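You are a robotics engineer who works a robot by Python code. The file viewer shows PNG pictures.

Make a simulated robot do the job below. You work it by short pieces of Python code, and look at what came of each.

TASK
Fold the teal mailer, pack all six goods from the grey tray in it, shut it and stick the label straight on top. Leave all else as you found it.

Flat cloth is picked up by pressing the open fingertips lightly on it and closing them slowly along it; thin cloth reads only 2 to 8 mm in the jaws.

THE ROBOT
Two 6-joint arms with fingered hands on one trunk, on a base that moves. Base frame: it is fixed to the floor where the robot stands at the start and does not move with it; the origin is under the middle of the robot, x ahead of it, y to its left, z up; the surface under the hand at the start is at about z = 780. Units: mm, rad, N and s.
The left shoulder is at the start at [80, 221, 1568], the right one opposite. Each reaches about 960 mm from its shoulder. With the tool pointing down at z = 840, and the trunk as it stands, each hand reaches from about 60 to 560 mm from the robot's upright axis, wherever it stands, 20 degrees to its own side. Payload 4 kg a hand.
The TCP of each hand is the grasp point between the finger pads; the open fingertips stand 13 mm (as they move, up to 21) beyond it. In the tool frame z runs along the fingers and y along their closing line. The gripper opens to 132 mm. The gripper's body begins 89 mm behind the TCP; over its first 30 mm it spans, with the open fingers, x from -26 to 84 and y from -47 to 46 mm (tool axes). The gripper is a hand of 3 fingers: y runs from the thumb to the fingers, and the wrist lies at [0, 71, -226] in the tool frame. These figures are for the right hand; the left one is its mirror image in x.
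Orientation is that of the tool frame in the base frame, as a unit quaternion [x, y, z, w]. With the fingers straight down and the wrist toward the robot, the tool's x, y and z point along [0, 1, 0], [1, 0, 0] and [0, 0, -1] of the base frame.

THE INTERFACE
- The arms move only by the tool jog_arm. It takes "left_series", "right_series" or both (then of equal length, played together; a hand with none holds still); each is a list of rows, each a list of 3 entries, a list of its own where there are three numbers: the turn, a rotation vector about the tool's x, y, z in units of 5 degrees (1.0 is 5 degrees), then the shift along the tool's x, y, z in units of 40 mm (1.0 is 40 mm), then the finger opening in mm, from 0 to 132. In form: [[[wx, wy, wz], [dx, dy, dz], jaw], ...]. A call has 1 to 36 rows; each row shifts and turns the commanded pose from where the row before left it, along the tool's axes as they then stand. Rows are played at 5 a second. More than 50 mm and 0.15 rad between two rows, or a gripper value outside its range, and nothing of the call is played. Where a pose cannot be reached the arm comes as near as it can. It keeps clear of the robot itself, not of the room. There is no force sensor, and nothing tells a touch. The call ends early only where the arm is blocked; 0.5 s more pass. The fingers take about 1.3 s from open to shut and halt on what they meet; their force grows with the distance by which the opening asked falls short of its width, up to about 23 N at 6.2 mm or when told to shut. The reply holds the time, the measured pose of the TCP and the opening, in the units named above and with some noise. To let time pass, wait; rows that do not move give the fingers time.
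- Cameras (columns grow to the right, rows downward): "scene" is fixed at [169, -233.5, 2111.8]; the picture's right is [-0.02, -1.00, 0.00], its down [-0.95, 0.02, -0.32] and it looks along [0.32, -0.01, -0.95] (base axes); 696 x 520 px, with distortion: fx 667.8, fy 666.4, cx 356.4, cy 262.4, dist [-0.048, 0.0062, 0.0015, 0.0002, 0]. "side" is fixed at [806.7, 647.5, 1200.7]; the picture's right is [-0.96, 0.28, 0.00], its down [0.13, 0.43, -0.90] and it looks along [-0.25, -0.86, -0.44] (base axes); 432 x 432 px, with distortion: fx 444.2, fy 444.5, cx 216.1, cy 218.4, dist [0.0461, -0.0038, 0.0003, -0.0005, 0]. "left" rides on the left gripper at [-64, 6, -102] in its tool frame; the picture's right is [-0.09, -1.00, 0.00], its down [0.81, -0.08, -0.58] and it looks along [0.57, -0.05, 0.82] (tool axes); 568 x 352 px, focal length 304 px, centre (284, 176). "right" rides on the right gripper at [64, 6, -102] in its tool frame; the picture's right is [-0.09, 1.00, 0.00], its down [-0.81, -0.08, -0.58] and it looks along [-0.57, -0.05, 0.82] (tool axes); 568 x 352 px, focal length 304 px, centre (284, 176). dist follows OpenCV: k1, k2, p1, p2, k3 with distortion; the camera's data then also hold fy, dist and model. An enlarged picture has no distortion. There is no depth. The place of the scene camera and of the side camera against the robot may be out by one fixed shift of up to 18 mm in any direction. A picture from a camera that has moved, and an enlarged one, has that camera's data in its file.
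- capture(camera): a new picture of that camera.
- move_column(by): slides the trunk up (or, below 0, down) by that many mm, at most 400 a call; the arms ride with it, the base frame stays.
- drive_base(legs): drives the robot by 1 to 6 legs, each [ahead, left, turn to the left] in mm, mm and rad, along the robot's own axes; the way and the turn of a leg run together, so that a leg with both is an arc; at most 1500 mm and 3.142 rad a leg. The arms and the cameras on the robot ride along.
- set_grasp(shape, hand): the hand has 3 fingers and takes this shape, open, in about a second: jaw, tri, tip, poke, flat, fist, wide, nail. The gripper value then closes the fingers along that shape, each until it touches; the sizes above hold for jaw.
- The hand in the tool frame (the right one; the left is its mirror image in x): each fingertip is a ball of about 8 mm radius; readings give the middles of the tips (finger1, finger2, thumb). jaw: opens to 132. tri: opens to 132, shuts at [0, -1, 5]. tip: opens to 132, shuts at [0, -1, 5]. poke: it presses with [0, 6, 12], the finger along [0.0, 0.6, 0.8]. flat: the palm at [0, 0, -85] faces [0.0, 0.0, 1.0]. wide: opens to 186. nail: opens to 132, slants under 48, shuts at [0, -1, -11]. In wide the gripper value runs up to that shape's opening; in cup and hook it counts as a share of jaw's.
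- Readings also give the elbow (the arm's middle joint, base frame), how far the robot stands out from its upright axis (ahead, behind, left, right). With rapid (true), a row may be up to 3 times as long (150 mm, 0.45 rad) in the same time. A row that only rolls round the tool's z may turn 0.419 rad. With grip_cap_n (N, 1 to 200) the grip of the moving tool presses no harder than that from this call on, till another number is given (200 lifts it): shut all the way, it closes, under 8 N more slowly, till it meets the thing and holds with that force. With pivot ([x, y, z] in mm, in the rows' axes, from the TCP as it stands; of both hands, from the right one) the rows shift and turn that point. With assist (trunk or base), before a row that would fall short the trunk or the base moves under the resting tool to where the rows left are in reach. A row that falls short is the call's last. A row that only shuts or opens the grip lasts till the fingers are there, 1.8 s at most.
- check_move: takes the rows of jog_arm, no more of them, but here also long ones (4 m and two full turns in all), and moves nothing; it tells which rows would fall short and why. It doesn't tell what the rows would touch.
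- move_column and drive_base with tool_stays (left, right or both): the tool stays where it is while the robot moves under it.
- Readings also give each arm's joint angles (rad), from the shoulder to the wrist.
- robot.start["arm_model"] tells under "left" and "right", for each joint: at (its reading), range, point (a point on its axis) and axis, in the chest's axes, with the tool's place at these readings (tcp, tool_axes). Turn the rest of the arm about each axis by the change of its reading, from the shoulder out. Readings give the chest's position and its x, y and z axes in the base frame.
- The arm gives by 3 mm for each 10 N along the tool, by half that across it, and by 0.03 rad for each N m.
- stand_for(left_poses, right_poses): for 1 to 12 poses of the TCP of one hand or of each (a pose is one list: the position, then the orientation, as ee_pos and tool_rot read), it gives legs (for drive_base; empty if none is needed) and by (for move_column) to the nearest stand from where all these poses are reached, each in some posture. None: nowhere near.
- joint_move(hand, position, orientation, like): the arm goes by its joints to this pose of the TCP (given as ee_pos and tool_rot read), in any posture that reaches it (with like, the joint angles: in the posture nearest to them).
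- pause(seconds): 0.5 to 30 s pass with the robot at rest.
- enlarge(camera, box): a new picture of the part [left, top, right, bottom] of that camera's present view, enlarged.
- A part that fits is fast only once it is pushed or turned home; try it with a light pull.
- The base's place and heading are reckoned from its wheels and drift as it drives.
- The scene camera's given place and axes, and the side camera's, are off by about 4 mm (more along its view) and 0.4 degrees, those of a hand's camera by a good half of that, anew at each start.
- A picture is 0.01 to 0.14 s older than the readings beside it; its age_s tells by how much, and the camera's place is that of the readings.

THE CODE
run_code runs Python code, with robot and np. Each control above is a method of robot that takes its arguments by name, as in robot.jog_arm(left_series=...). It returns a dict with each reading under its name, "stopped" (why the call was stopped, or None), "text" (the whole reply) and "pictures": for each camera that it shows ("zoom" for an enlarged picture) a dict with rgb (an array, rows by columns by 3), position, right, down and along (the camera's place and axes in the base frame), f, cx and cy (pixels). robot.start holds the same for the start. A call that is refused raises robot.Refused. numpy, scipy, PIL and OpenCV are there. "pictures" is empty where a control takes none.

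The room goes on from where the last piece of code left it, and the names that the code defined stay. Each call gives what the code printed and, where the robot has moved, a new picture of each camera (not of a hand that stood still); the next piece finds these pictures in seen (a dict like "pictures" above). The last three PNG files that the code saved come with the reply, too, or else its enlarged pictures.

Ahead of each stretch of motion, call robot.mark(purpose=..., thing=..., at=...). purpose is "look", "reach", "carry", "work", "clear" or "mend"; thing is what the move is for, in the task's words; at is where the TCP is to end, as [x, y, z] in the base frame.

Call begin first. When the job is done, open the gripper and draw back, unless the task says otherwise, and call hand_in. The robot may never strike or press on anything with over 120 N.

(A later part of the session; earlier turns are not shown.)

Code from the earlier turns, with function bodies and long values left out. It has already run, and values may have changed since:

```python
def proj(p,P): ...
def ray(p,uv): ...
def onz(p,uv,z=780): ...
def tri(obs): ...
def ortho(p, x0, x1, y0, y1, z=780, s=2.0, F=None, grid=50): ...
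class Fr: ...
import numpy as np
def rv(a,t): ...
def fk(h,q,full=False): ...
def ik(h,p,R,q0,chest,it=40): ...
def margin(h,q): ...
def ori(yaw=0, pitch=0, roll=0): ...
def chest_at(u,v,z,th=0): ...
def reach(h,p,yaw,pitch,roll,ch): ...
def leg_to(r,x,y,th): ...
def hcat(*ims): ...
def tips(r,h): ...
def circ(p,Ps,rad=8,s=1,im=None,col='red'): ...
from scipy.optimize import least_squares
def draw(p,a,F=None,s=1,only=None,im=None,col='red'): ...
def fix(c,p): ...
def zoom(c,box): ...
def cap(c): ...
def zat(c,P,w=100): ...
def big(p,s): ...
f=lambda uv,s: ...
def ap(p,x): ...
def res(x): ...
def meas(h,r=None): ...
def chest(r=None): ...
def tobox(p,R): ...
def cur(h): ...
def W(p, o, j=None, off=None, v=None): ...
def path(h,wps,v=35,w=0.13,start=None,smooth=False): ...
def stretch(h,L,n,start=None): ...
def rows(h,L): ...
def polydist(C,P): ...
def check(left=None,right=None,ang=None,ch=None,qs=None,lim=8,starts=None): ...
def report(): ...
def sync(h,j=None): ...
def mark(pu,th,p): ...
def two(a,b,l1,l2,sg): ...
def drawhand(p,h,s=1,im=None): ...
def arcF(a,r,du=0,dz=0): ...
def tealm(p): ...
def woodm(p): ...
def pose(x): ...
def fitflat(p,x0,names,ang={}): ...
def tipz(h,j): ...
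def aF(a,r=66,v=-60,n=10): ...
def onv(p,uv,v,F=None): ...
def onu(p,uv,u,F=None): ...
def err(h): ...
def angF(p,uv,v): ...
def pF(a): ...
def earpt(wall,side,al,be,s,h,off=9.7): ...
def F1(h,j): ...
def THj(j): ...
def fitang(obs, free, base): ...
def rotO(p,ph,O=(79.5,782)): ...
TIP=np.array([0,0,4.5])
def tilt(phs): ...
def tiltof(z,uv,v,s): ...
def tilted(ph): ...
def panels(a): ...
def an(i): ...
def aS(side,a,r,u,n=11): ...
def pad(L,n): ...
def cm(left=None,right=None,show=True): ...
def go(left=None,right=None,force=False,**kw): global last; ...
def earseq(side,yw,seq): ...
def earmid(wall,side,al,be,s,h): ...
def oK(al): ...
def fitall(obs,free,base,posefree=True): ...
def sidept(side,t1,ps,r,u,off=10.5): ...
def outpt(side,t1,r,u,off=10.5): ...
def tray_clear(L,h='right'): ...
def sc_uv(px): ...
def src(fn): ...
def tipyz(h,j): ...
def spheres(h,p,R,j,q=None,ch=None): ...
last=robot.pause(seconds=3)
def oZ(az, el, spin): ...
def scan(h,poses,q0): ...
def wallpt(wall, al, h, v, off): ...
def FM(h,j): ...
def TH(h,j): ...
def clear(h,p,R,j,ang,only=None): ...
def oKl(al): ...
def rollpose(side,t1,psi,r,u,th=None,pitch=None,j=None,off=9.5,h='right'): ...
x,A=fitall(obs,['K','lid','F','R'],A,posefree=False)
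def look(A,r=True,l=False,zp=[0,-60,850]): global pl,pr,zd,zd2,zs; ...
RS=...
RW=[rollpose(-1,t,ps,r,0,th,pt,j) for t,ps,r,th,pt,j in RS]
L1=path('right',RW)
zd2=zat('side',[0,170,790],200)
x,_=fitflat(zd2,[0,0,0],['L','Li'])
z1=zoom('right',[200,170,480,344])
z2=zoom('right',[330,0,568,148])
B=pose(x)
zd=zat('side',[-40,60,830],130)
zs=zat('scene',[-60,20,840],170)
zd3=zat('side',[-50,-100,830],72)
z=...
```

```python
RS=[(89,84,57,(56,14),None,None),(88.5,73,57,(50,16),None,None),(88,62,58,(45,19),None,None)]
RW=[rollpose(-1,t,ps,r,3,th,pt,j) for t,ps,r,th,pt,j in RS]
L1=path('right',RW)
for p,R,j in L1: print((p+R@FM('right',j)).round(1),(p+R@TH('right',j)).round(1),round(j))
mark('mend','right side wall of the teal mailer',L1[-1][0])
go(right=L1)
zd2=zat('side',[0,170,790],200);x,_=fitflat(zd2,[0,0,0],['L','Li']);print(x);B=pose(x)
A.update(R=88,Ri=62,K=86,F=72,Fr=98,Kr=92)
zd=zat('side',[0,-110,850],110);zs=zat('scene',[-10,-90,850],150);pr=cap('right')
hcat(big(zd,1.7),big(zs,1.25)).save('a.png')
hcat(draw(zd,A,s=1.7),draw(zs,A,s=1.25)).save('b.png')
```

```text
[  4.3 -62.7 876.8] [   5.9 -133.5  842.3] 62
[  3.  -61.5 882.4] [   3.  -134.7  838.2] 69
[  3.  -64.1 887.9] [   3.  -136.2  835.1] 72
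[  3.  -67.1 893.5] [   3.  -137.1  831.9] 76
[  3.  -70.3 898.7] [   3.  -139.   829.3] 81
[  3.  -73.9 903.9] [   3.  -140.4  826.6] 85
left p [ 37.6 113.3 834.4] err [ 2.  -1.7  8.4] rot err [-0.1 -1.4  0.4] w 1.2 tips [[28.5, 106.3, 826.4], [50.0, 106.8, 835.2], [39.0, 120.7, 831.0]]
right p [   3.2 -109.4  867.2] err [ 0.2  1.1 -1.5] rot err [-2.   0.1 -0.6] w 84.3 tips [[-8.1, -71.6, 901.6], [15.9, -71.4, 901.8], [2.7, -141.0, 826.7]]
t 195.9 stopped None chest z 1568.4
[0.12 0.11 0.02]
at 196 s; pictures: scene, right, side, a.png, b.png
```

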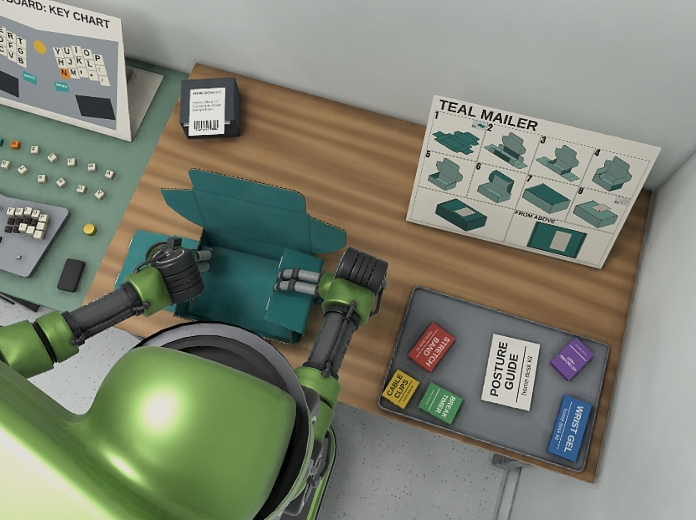

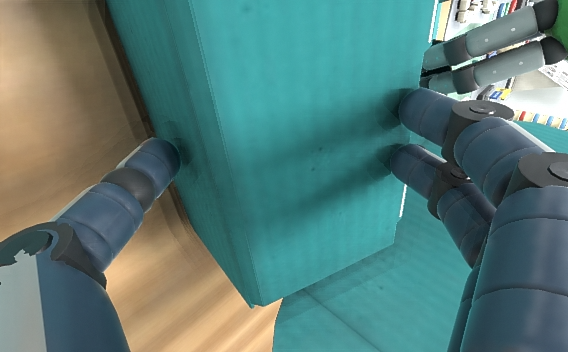

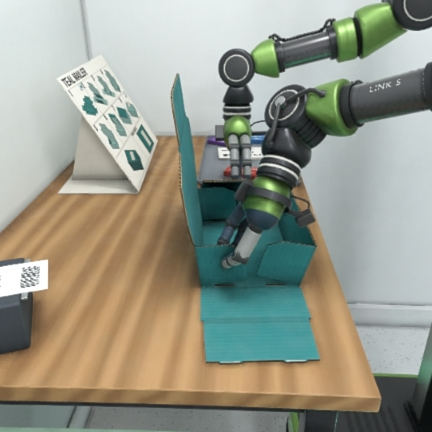

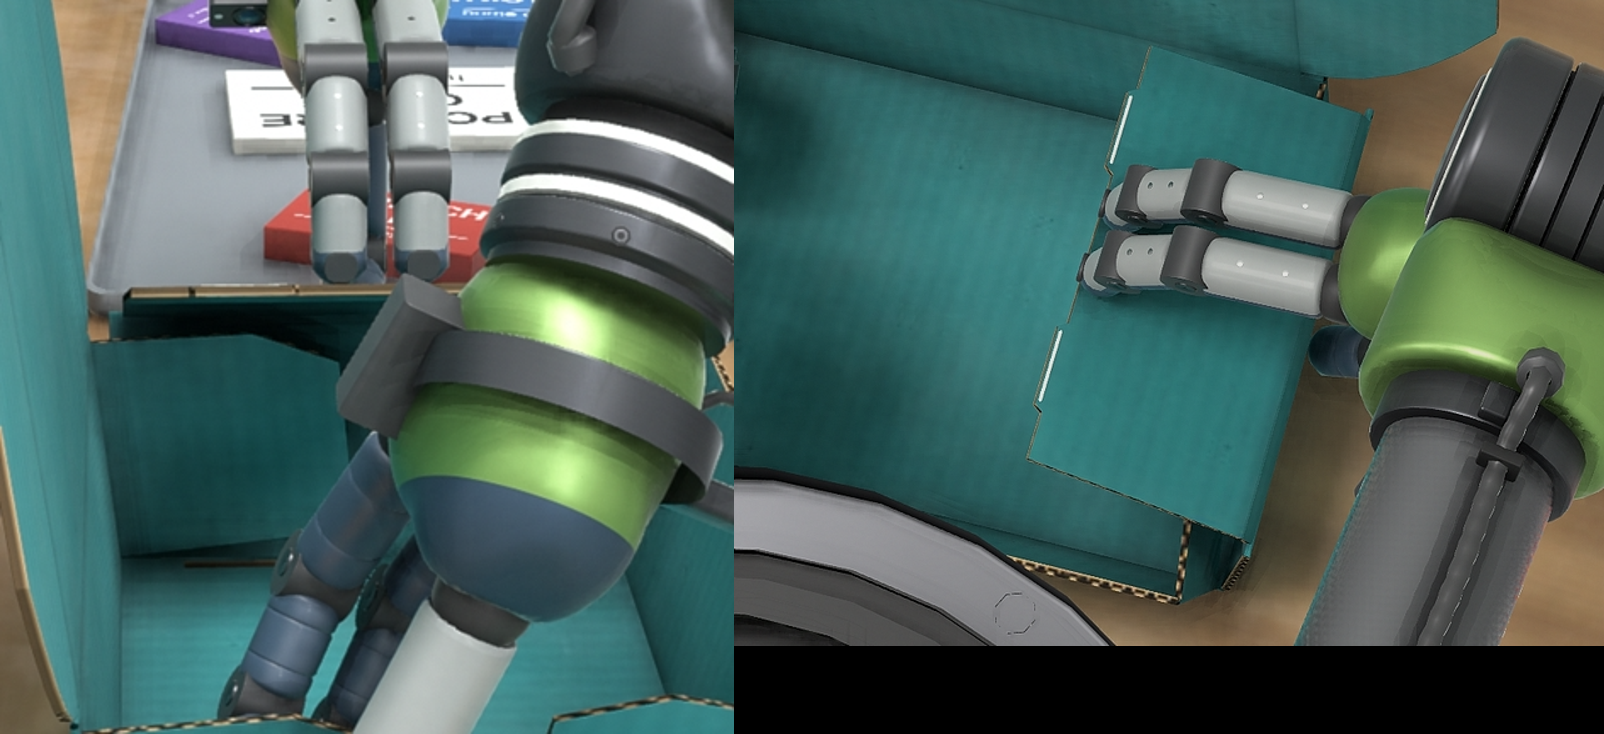

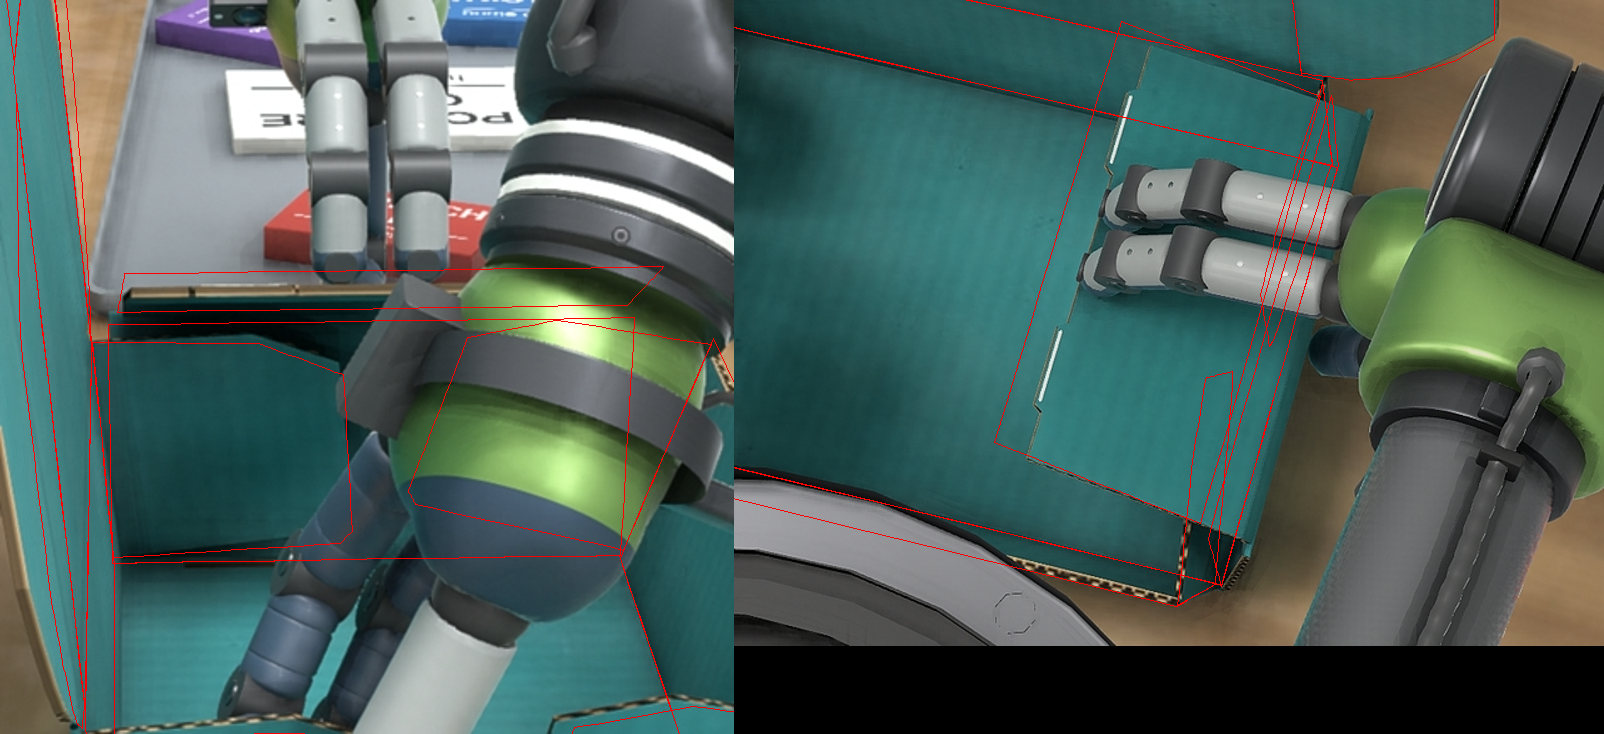

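```python
obs=[(zs,f((1027-734,458),1.25),'Ri',1),(zs,f((1151-734,46),1.25),'Ri',2),(zs,f((1371-734,113),1.25),'R',2),(zs,f((1250-734,546),1.25),'R',1),(pr,np.array([395,245.]),'Ri',2),(pr,np.array([252,307.]),'R',2),(zd,f((124,296),1.7),'Ri',2),
(zs,f((1179-734,602),1.25),'F',1),(zs,f((1326-734,78),1.25),'K',1),(zd,f((249,335),1.7),'Kr',4),(zd,f((337,361),1.7),'Kr',3),(zd,f((92,342),1.7),'Kr',5)]
x,A2=fitall(obs,['R','Ri','F','K','Kr'],dict(A,R=78,Ri=75))
z1=zoom('right',[100,60,520,320])
hcat(draw(z1,A2,F=pose(x),s=1.5),draw(zs,A2,F=pose(x),s=1.1)).save('a.png')
```

```text
[-1.3  -0.64  0.1 ] {'R': 78.6, 'Ri': 77.8, 'F': 73.8, 'K': 84.1, 'Kr': 89.9} res [ 0.   0.5 -0.1 -2.1 -0.7 -2.  -0.8  1.7 -3.4 -0.1  0.6  0.2  1.5 -2.
  0.3  0.1 -0.4 -0.7  1.4 -0.4  0.7  0.  -1.4 -0.6]
at 196 s; pictures: a.png
```

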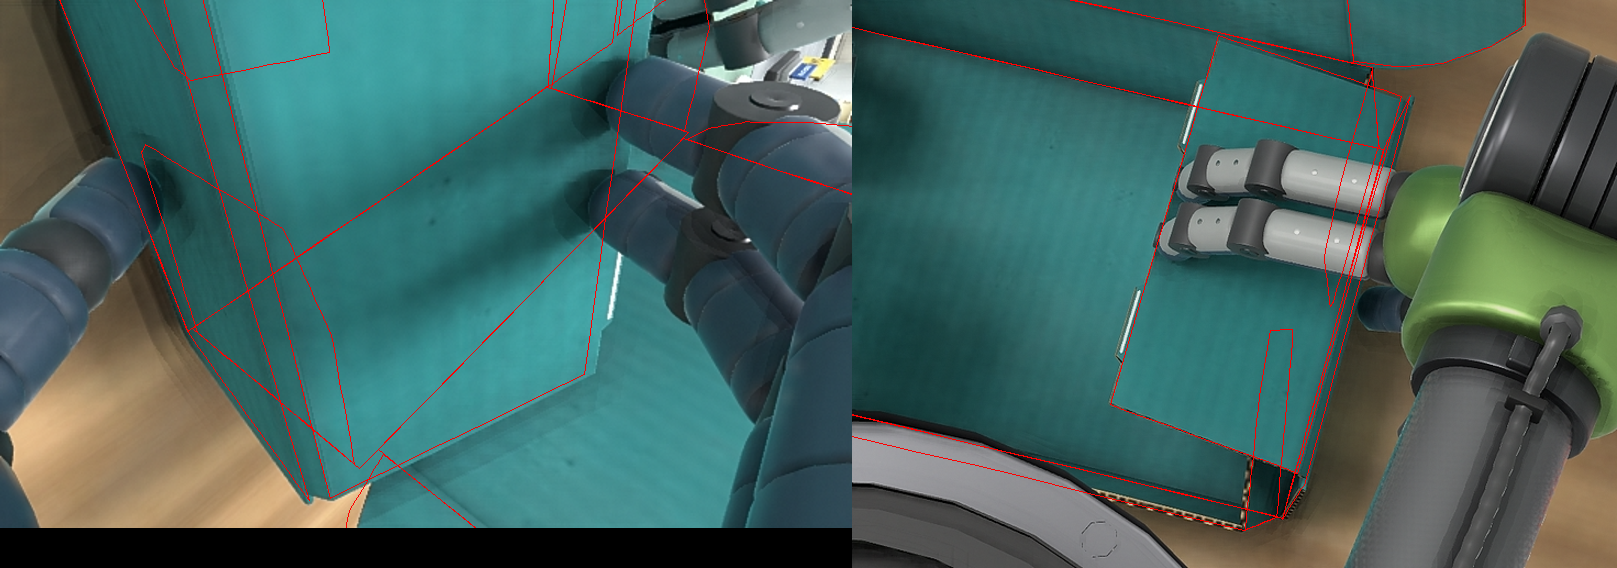

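```python
B=pose(x);A=A2
RS=[(82,79,65,(45,10),None,None),(85,80,63,(45,10),None,None),(87,83,61,(45,10),None,None),(87,90,60,(45,10),None,None),(87,97,60,(45,10),None,None),(87,104,60,(45,10),None,None)]
RW=[rollpose(-1,t,ps,r,2,th,pt,j) for t,ps,r,th,pt,j in RS]
L1=path('right',RW,w=0.1)
for p,R,j in L1: print((p+R@FM('right',j)).round(1),(p+R@TH('right',j)).round(1),round(j))
mark('work','right side wall of the teal mailer',L1[-1][0])
go(right=L1)
A.update(R=87,Ri=104,F=80)
def look2():
    global zd,zs,pr,zf
    zd=zat('side',[0,-110,850],110);zs=zat('scene',[-10,-90,850],150);pr=cap('right');zf=zat('side',[-40,60,830],130)
    hcat(draw(zd,A,s=1.7),draw(zs,A,s=1.25)).save('a.png');hcat(draw(zf,A,s=1.4),draw(pr,A,s=1.6)).save('b.png')
look2()
```

```text
[  2.  -69.1 896. ] [   2.  -136.   825.5] 80
[  2.  -64.6 891.6] [   2.  -133.7  826.3] 78
[  2.  -61.5 886. ] [   2.  -132.2  826.8] 75
[  2.  -60.2 878.5] [   2.  -132.1  826.8] 72
[  2.  -58.9 870.9] [   2.  -132.1  826.8] 68
[  2.  -58.4 863.2] [   2.  -132.1  826.9] 65
left p [ 39.3 113.6 834.1] err [ 2.3 -1.9  8.1] rot err [ 0.1 -1.5  0.4] w 0.9 tips [[30.1, 106.7, 826.1], [51.5, 107.7, 836.7], [40.7, 121.0, 830.7]]
right p [  4.  -98.3 854.8] err [ 2.  -1.4  5.3] rot err [-0.1 -0.4 -0.2] w 67.8 tips [[-8.4, -57.1, 870.3], [16.3, -57.2, 869.9], [4.2, -133.3, 832.0]]
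t 197.7 stopped None chest z 1567.0
at 198 s; pictures: scene, right, side, a.png, b.png
```

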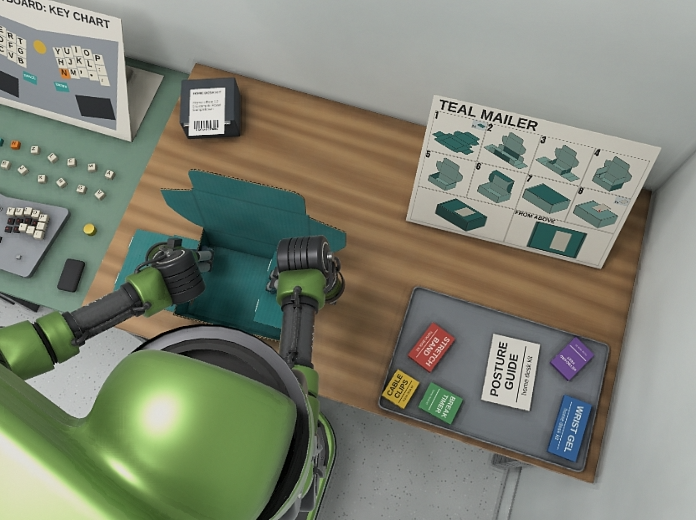

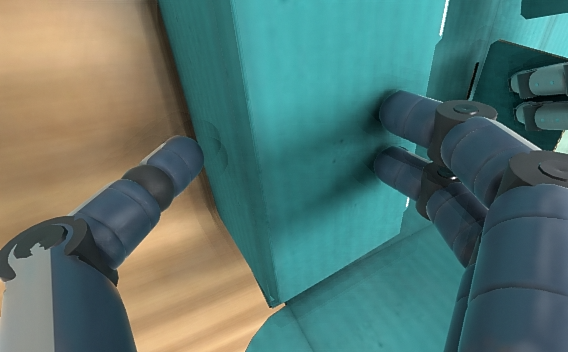

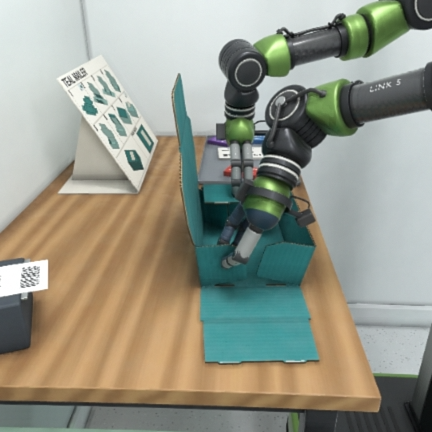

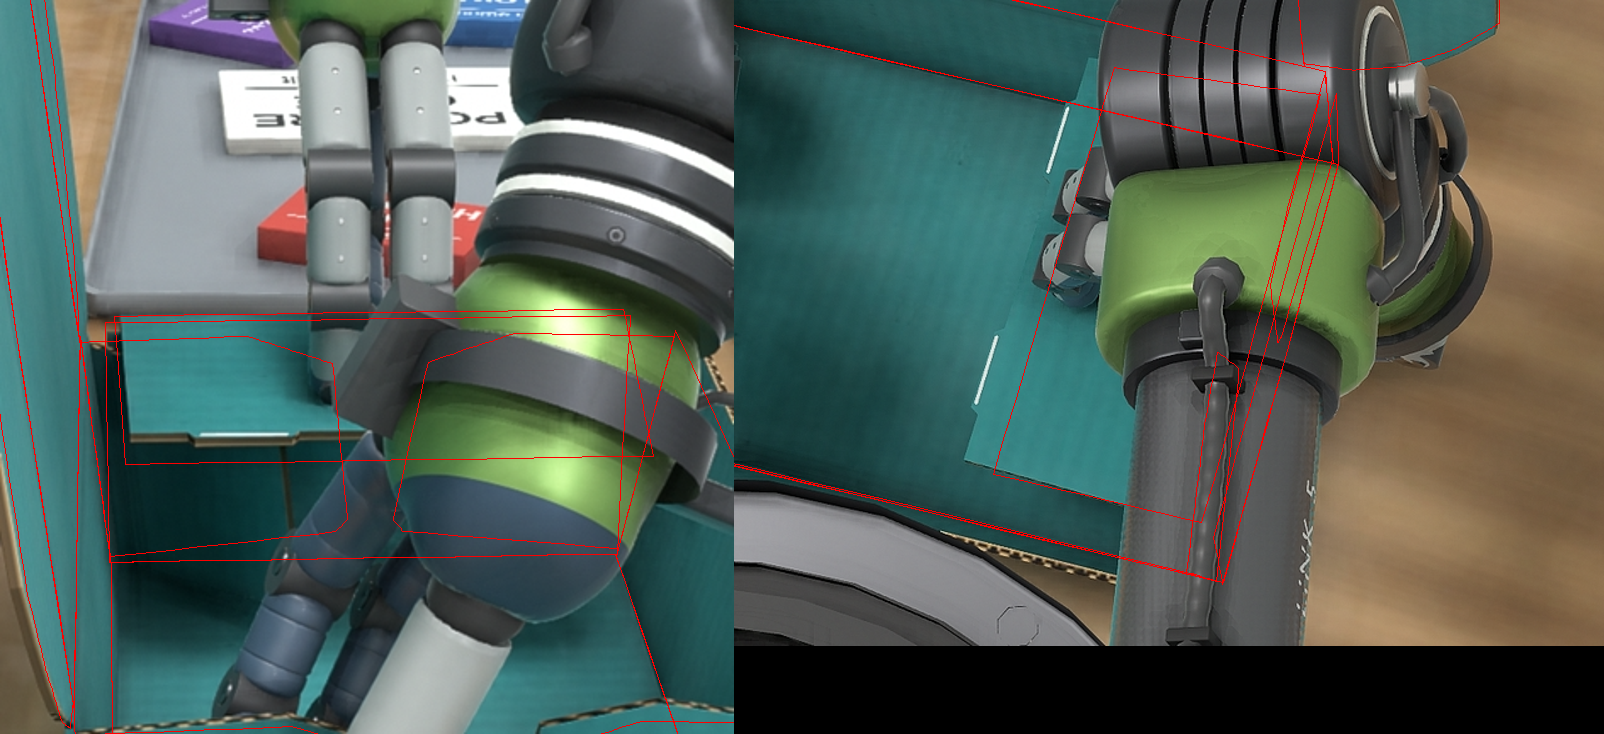

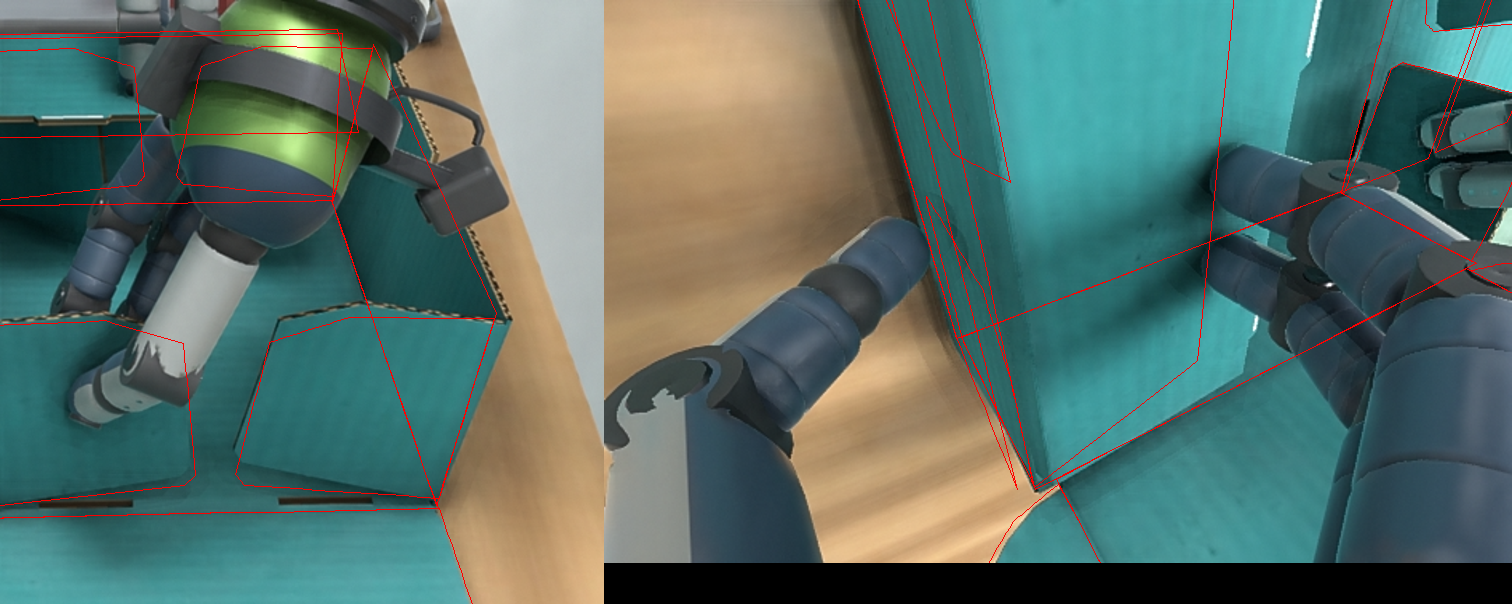

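```python
def fw(h,P,pitch,j,side=-1): return W(P,(-side*90,pitch,0),j,FM(h,j))
wp=[fw('right',[2,-58.4,864],19,65),fw('right',[2,-58.6,865],12,64),fw('right',[2,-59,865.5],5,62),fw('right',[2,-60,866],-2,60),fw('right',[2,-62,866],-8,58)]
L1=path('right',wp,w=0.13)
for p,R,j in L1: print((p+R@FM('right',j)).round(1),(p+R@TH('right',j)).round(1),round(j))
q=check(right=L1,ang=dict(A,R=92,Ri=90),lim=10);cm(right=L1)
```

```text
[  2.  -58.3 863.6] [   2.  -134.2  832.3] 65
[  2.  -58.4 864. ] [   2.  -136.1  837.8] 65
[  2.  -58.6 865. ] [   2.  -137.9  848.6] 64
[  2.  -59.  865.5] [   2.  -137.7  859.1] 62
[  2. -60. 866.] [   2.  -136.9  869.2] 60
[  2. -62. 866.] [   2.  -136.2  876.9] 58
rows 6 margins {'left': (np.float64(0.64), 'j6', 0), 'right': (np.float64(0.17), 'j6', 5)} max dq {'left': np.float64(0.04), 'right': np.float64(0.1)}
   right/thtip/Kr (8.6, 0); right/thtip/R (6.9, 0); right/f1tip/Ri (-8.2, 0); right/f1d/Ri (1.7, 0); right/f2tip/Ri (-8.2, 0); right/f2d/Ri (1.7, 0); hands ((-6.1), 'wrist', 'wrist', 5)
check_move: every row is in reach
at 198 s; pictures: scene, side
```

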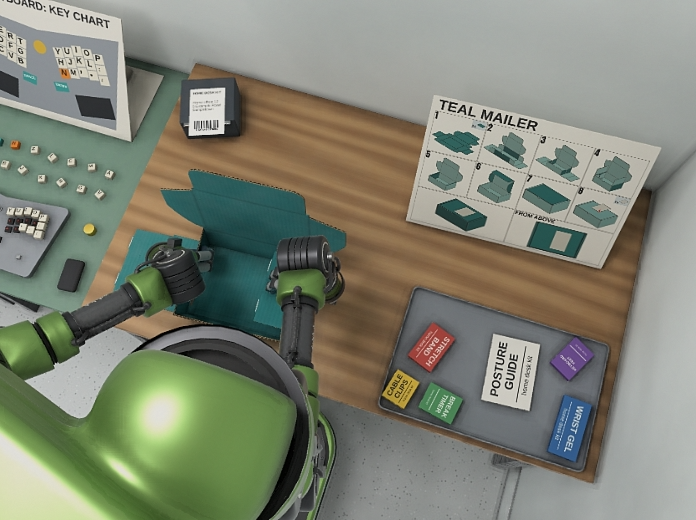

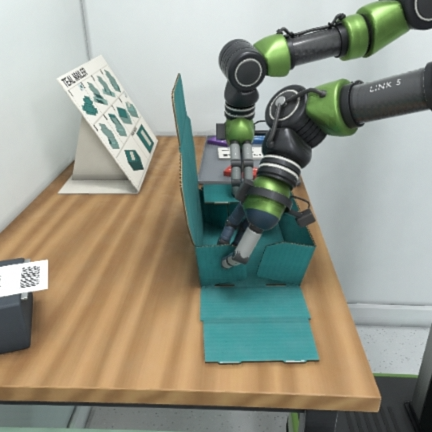

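```python
wp=[fw('right',[2,-58.4,864],19,65),fw('right',[2,-58.6,865],12,64),fw('right',[2,-59,865.5],5,62),fw('right',[2,-60,866],-1,60),fw('right',[2,-62,866],-6,57)]
L1=path('right',wp,w=0.13)
p,R,j=cur('left');P=p+R@TIP
LL=stretch('left',path('left',[W(P,(-90,11.5,28),0,TIP)]),4)
q=check(left=LL,right=L1,ang=dict(A,R=92,Ri=90,F=76),lim=12)
mark('mend','right side wall of the teal mailer',L1[-1][0])
go(left=LL,right=L1)
A.update(R=88,Ri=100,F=80);look2()
```

```text
rows 6 margins {'left': (np.float64(0.67), 'j6', 0), 'right': (np.float64(0.19), 'j6', 5)} max dq {'left': np.float64(0.05), 'right': np.float64(0.1)}
   left/f1tip/Kl (1.5, 5); left/f1d/Kl (7.7, 3); left/f2tip/Kl (1.4, 0); left/f2d/Kl (7.7, 3); left/thtip/Kl (-3.2, 5); left/thd/Kl (3.9, 0); right/thtip/Kr (8.6, 0); right/thtip/R (6.9, 0); right/f1tip/Ri (-8.2, 0); right/f1d/Ri (1.7, 0); right/f2tip/Ri (-8.2, 0); right/f2d/Ri (1.7, 0); hands ((22.7), 'wrist', 'wrist', 5); left/cam/Fl (11.5, 5)
left p [ 39.9 117.  833.5] err [3.1 1.1 7.6] rot err [-0.1 -1.4  0.5] w 1.5 tips [[30.8, 109.9, 825.5], [52.0, 109.9, 835.9], [41.8, 124.0, 829.7]]
right p [  3.7 -90.5 881.3] err [1.7 7.2 6.5] rot err [ 0.1 -0.5 -0.2] w 57.8 tips [[-8.2, -53.2, 871.9], [16.0, -53.0, 871.7], [3.9, -128.0, 880.3]]
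t 199.6 stopped None chest z 1567.6
at 200 s; pictures: scene, right, left, side, a.png, b.png
```

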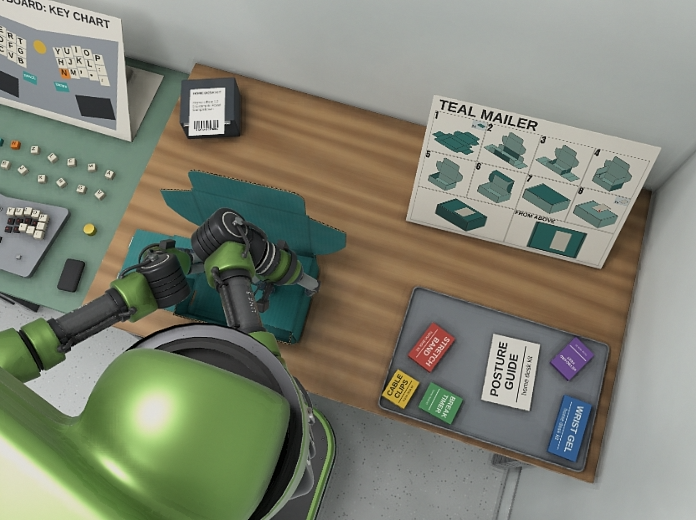

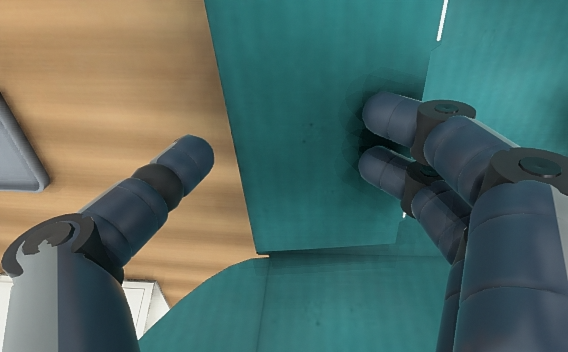

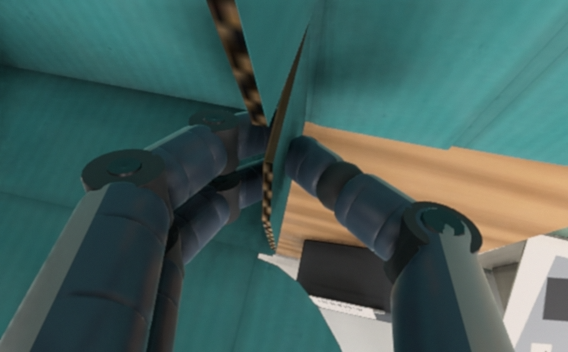

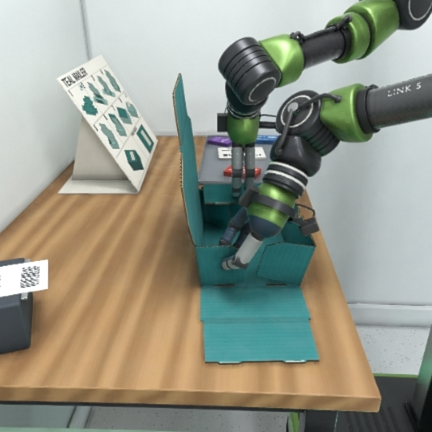

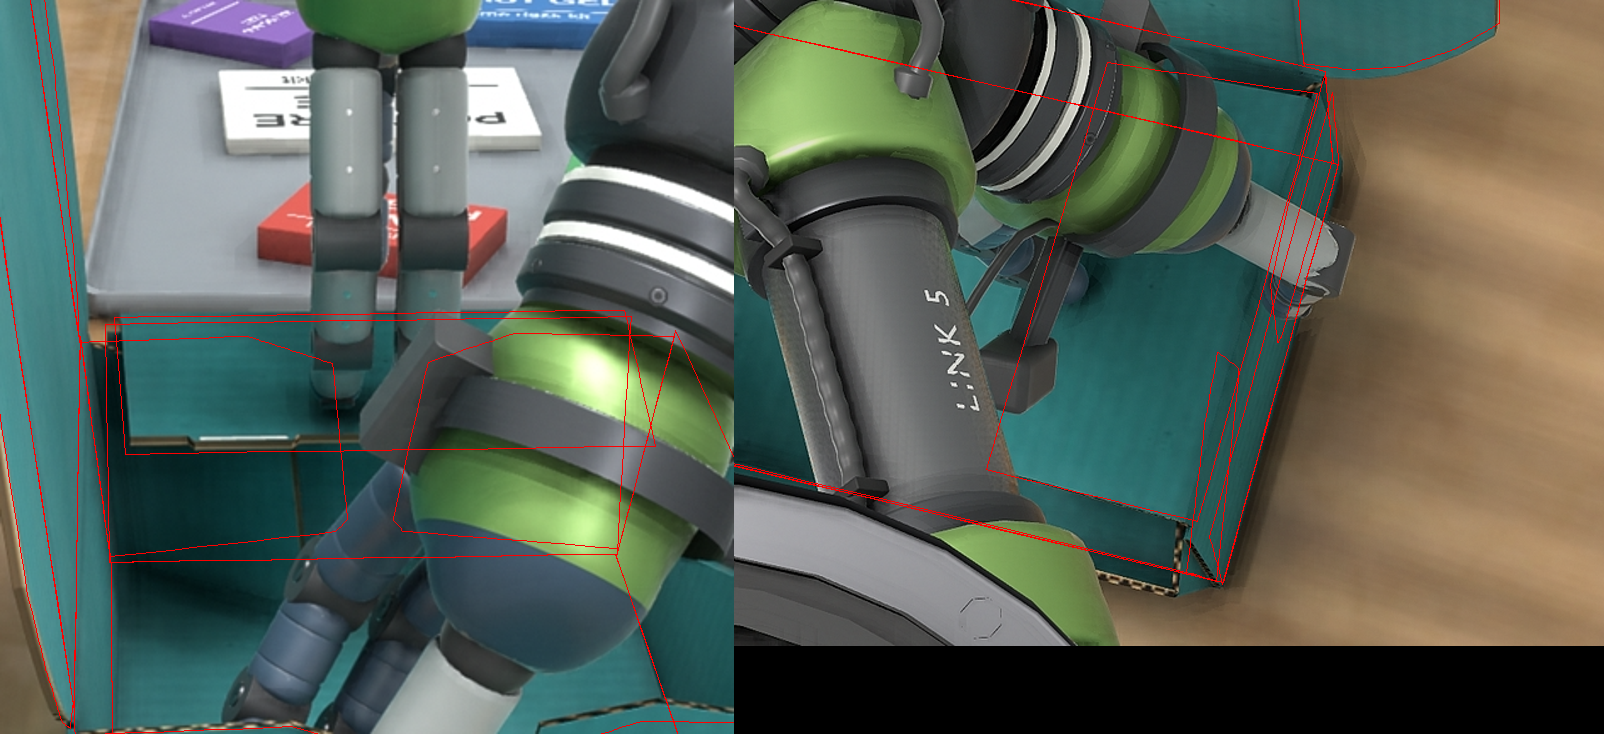

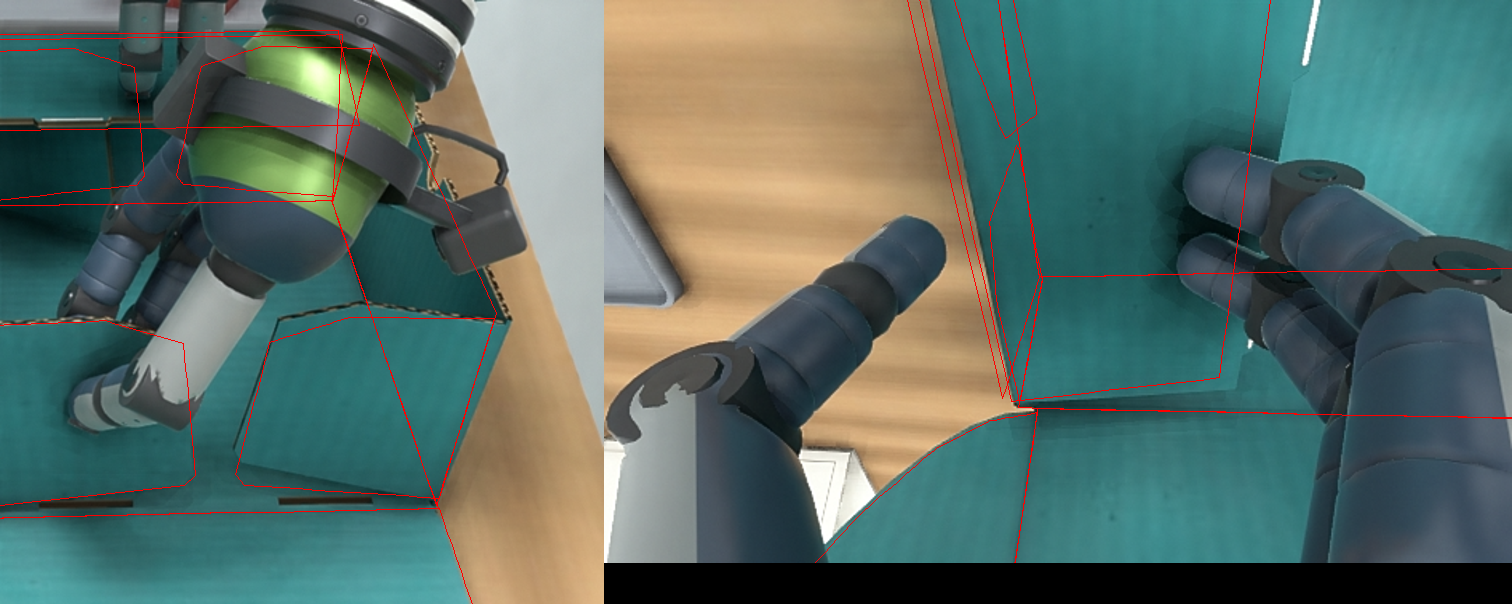

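```python
L1=path('right',[fw('right',[1,-66,866],-6,57),fw('right',[1,-71,866],-6,57)])
mark('mend','right side wall of the teal mailer',L1[-1][0])
go(right=L1)
A.update(R=87,Ri=97,F=77);look2()
```

```text
left p [ 39.9 115.2 833. ] err [ 3.1 -0.6  7.1] rot err [ 0.  -1.3  0.4] w 1.5 tips [[30.8, 108.2, 825.0], [52.0, 108.1, 835.4], [41.9, 122.2, 829.2]]
right p [   2.4 -105.4  873.5] err [ 1.4  1.4 -1.3] rot err [-1.4 -0.1 -0.3] w 52.7 tips [[-9.5, -74.5, 863.5], [14.3, -74.7, 863.5], [2.4, -142.9, 873.4]]
t 200.7 stopped None chest z 1567.9
at 201 s; pictures: scene, right, side, a.png, b.png
```

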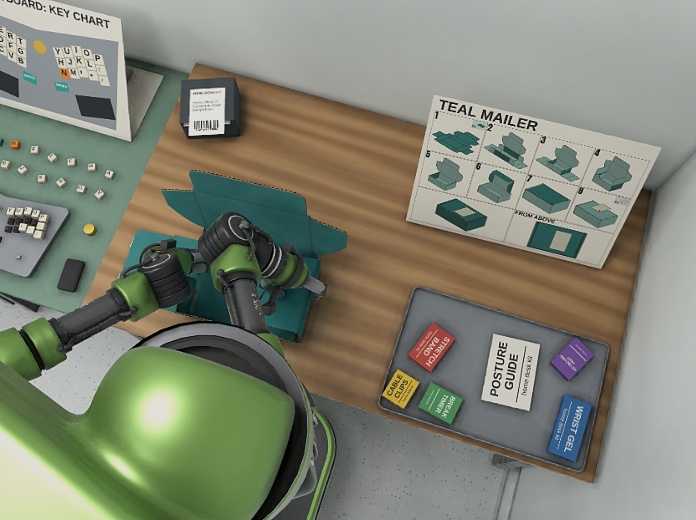

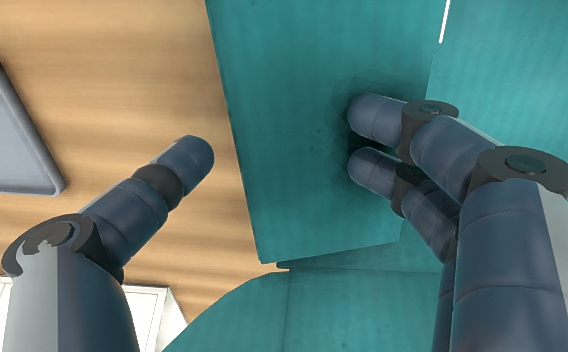

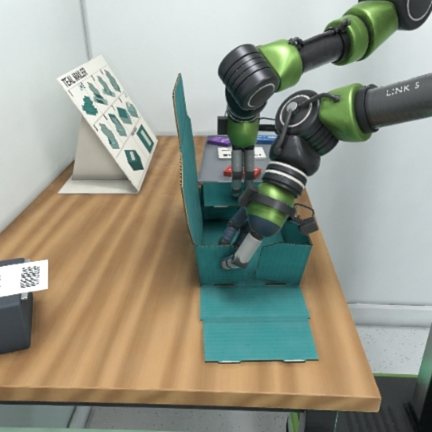

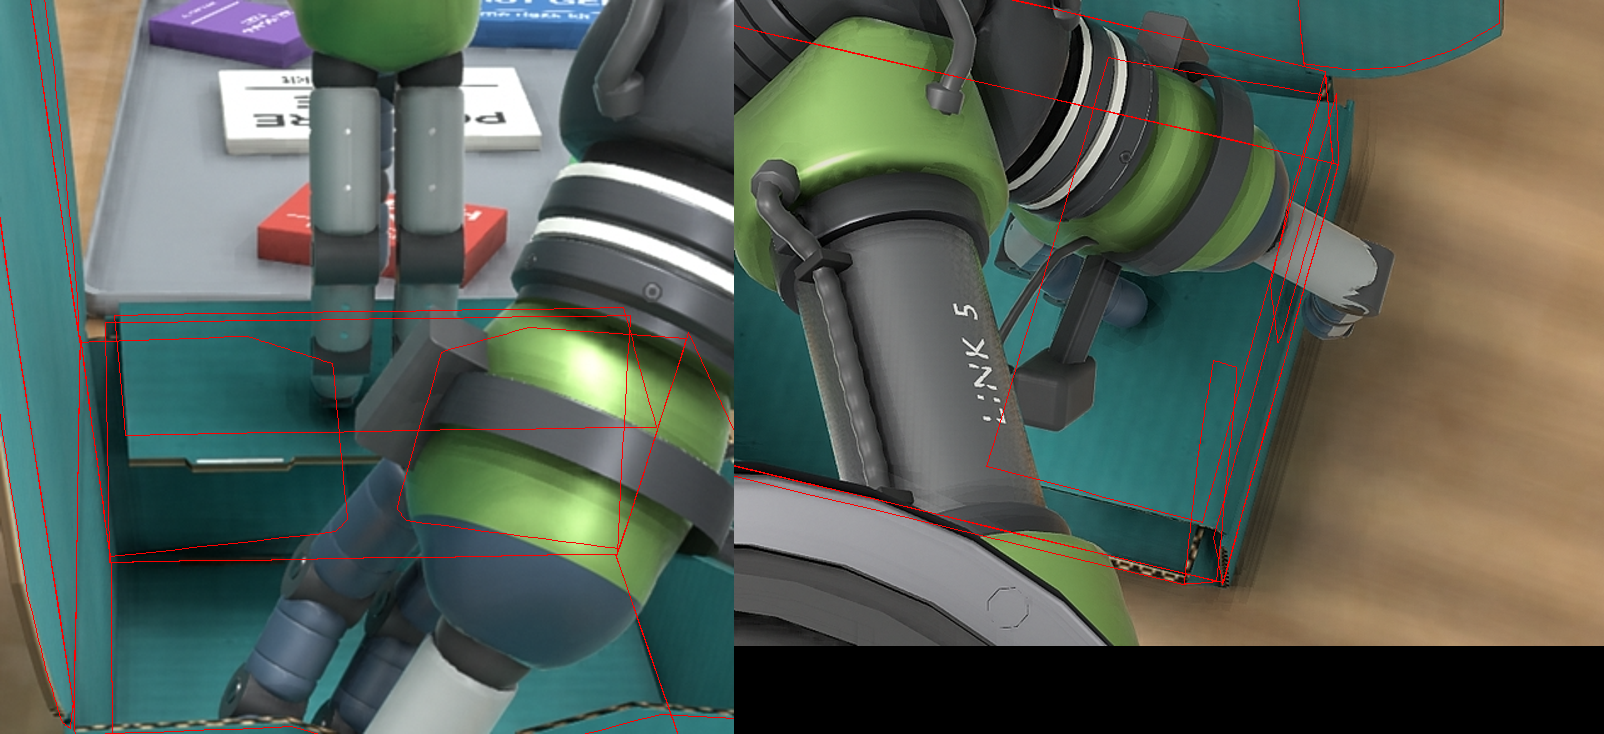

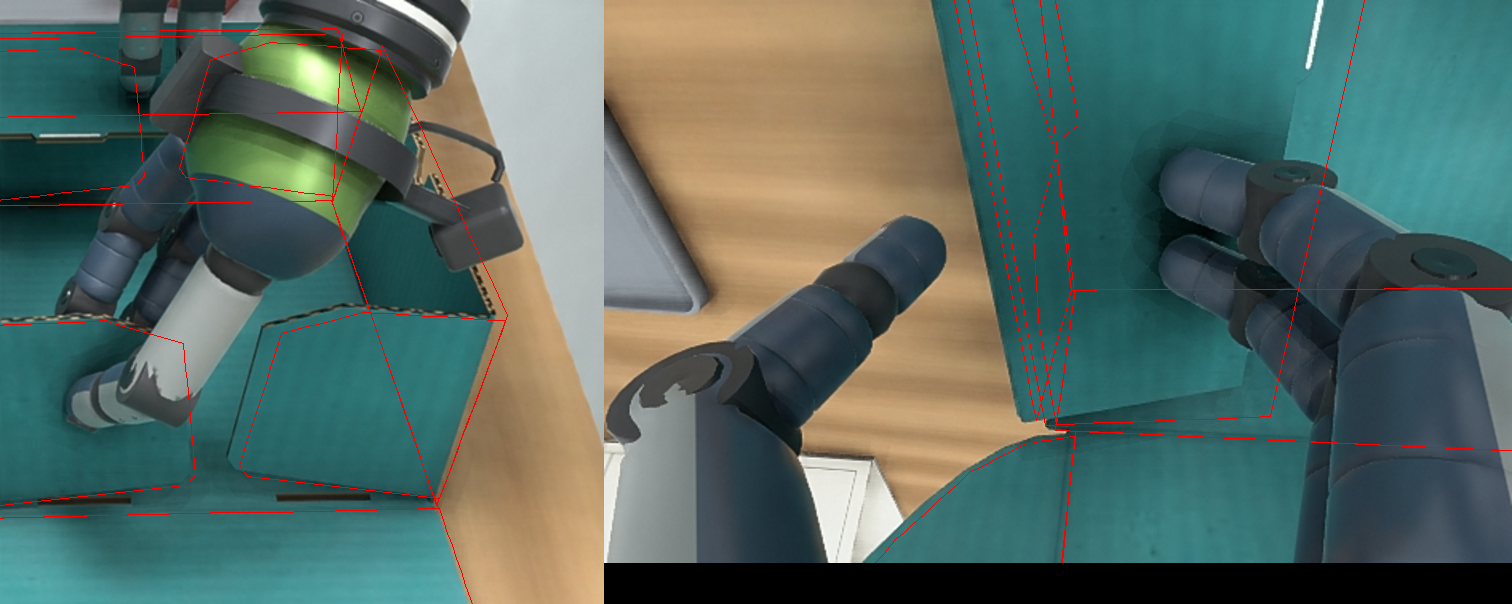

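```python
zd2=zat('side',[0,170,790],200);x,_=fitflat(zd2,[0,0,0],['L','Li']);print(x)
obs=[(zs,f((1353-734,102),1.25),'R',2),(zs,f((1228-734,535),1.25),'R',1),(pr,np.array([399,242.]),'Ri',2),(pr,np.array([259,264.]),'R',2),(zd,f((129,464),1.7),'Ri',2),
(zs,f((1187-734,582),1.25),'F',1),(zs,f((1331-734,78),1.25),'K',1),(zf,f((494,316),1.4),'F',2),(zs,f((1225-734,585),1.25),'base',0)]
x,A2=fitall(obs,['R','Ri','F','K'],dict(A,R=83,Ri=107))
B=pose(x);A=A2
tp=B.inv(tips(last,'right'));Fp=tp[:2].mean(0);print(Fp)
s=least_squares(lambda y:sidept(-1,A['R'],A['Ri'],y[0],Fp[0],y[1])-Fp,[50,9]);print('r,off',s.x)
report()
```

```text
[ 0.66 -0.04 -0.56]
[ 0.88 -1.81 -0.63] {'R': 84.7, 'Ri': 108.8, 'F': 78.3, 'K': 85.4} res [-0.2 -1.4 -1.   2.  -1.1  0.4  0.4 -1.1 -1.2 -0.1 -0.4 -0.6 -0.  -0.
  0.7 -1.4  0.1 -0.2]
[  2.28662052 -72.75299544 863.50660236]
r,off [48.5266114  10.06607389]
left p [ 37.7 117.4 833. ] err [ 3.1 -0.6  7.1] rot err [ 0.  -1.3  0.4] w 1.5 tips [[28.7, 110.4, 825.0], [50.0, 110.4, 835.4], [39.6, 124.5, 829.2]]
right p [   2.6 -103.6  873.5] err [ 1.3  1.4 -1.3] rot err [-1.4 -0.1 -0.3] w 52.7 tips [[-9.6, -72.8, 863.5], [14.2, -72.7, 863.5], [3.1, -141.1, 873.4]]
t 200.7 stopped None chest z 1567.9
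at 201 s; pictures: 366_zoom.png
```

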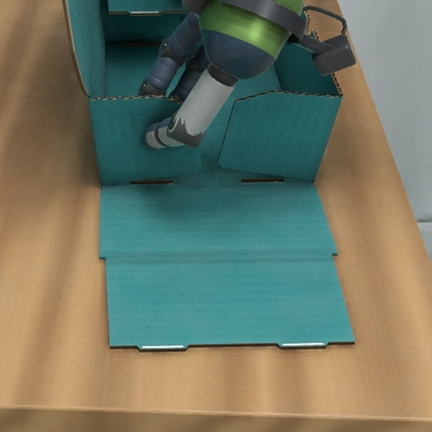

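```python
def rollp(side,t1,psi,r,u,pitch,toff=10.5,off=9.5,h='right'):
    Fp=sidept(side,t1,psi,r,u,off);y=np.array([0,-side*np.cos(np.radians(pitch)),np.sin(np.radians(pitch))])
    a=np.radians(t1);m=np.array([0,side*np.sin(a),-np.cos(a)]);o=np.array([u,side*119.5,782])
    d=((Fp-o)@m-toff)/(y@m);j=max(d-17,0)
    return W(Fp,(-side*90,pitch,0),j,FM(h,j))
RS=[(85,114,48.5,-3,15),(85,120,48.5,0,13),(85.5,125,48,2,12),(86,130,48,3,11.5),(87,135,48,4,11)]
L1=path('right',[rollp(-1,t,ps,r,1,pt,to) for t,ps,r,pt,to in RS])
for p,R,j in L1: print((p+R@FM('right',j)).round(1),(p+R@TH('right',j)).round(1),round(j))
check(right=L1,lim=10)
mark('work','right side wall of the teal mailer',L1[-1][0])
go(right=L1)
A.update(R=87,Ri=135,F=85);look2()
```

```text
[  1.  -72.8 858.1] [   1.  -141.5  862.2] 52
[  1.  -73.5 852.8] [   1.  -138.7  853.3] 48
[  1.  -74.5 848.3] [   1.  -136.6  846.6] 45
[  1.  -75.4 843.7] [   1.  -135.1  841.1] 43
[  1.  -76.2 838.9] [   1.  -133.3  835.4] 40
rows 5 margins {'left': (np.float64(0.77), 'j6', 0), 'right': (np.float64(0.25), 'j6', 0)} max dq {'left': np.float64(0.03), 'right': np.float64(0.07)}
   hands ((36.7), 'wrist', 'wrist', 0)
left p [ 36.4 117.2 832.1] err [ 1.7 -0.9  6.2] rot err [-0.  -1.3  0.2] w 1.1 tips [[27.3, 110.1, 824.1], [48.6, 110.2, 834.5], [38.3, 124.2, 828.3]]
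right p [   2.3 -102.4  845.4] err [1.3 2.2 3.5] rot err [-1.3 -0.2 -0.3] w 43.0 tips [[-9.2, -75.0, 842.7], [15.1, -75.3, 843.1], [2.2, -130.2, 841.5]]
t 202.5 stopped None chest z 1567.3
at 203 s; pictures: scene, right, side, a.png, b.png
```

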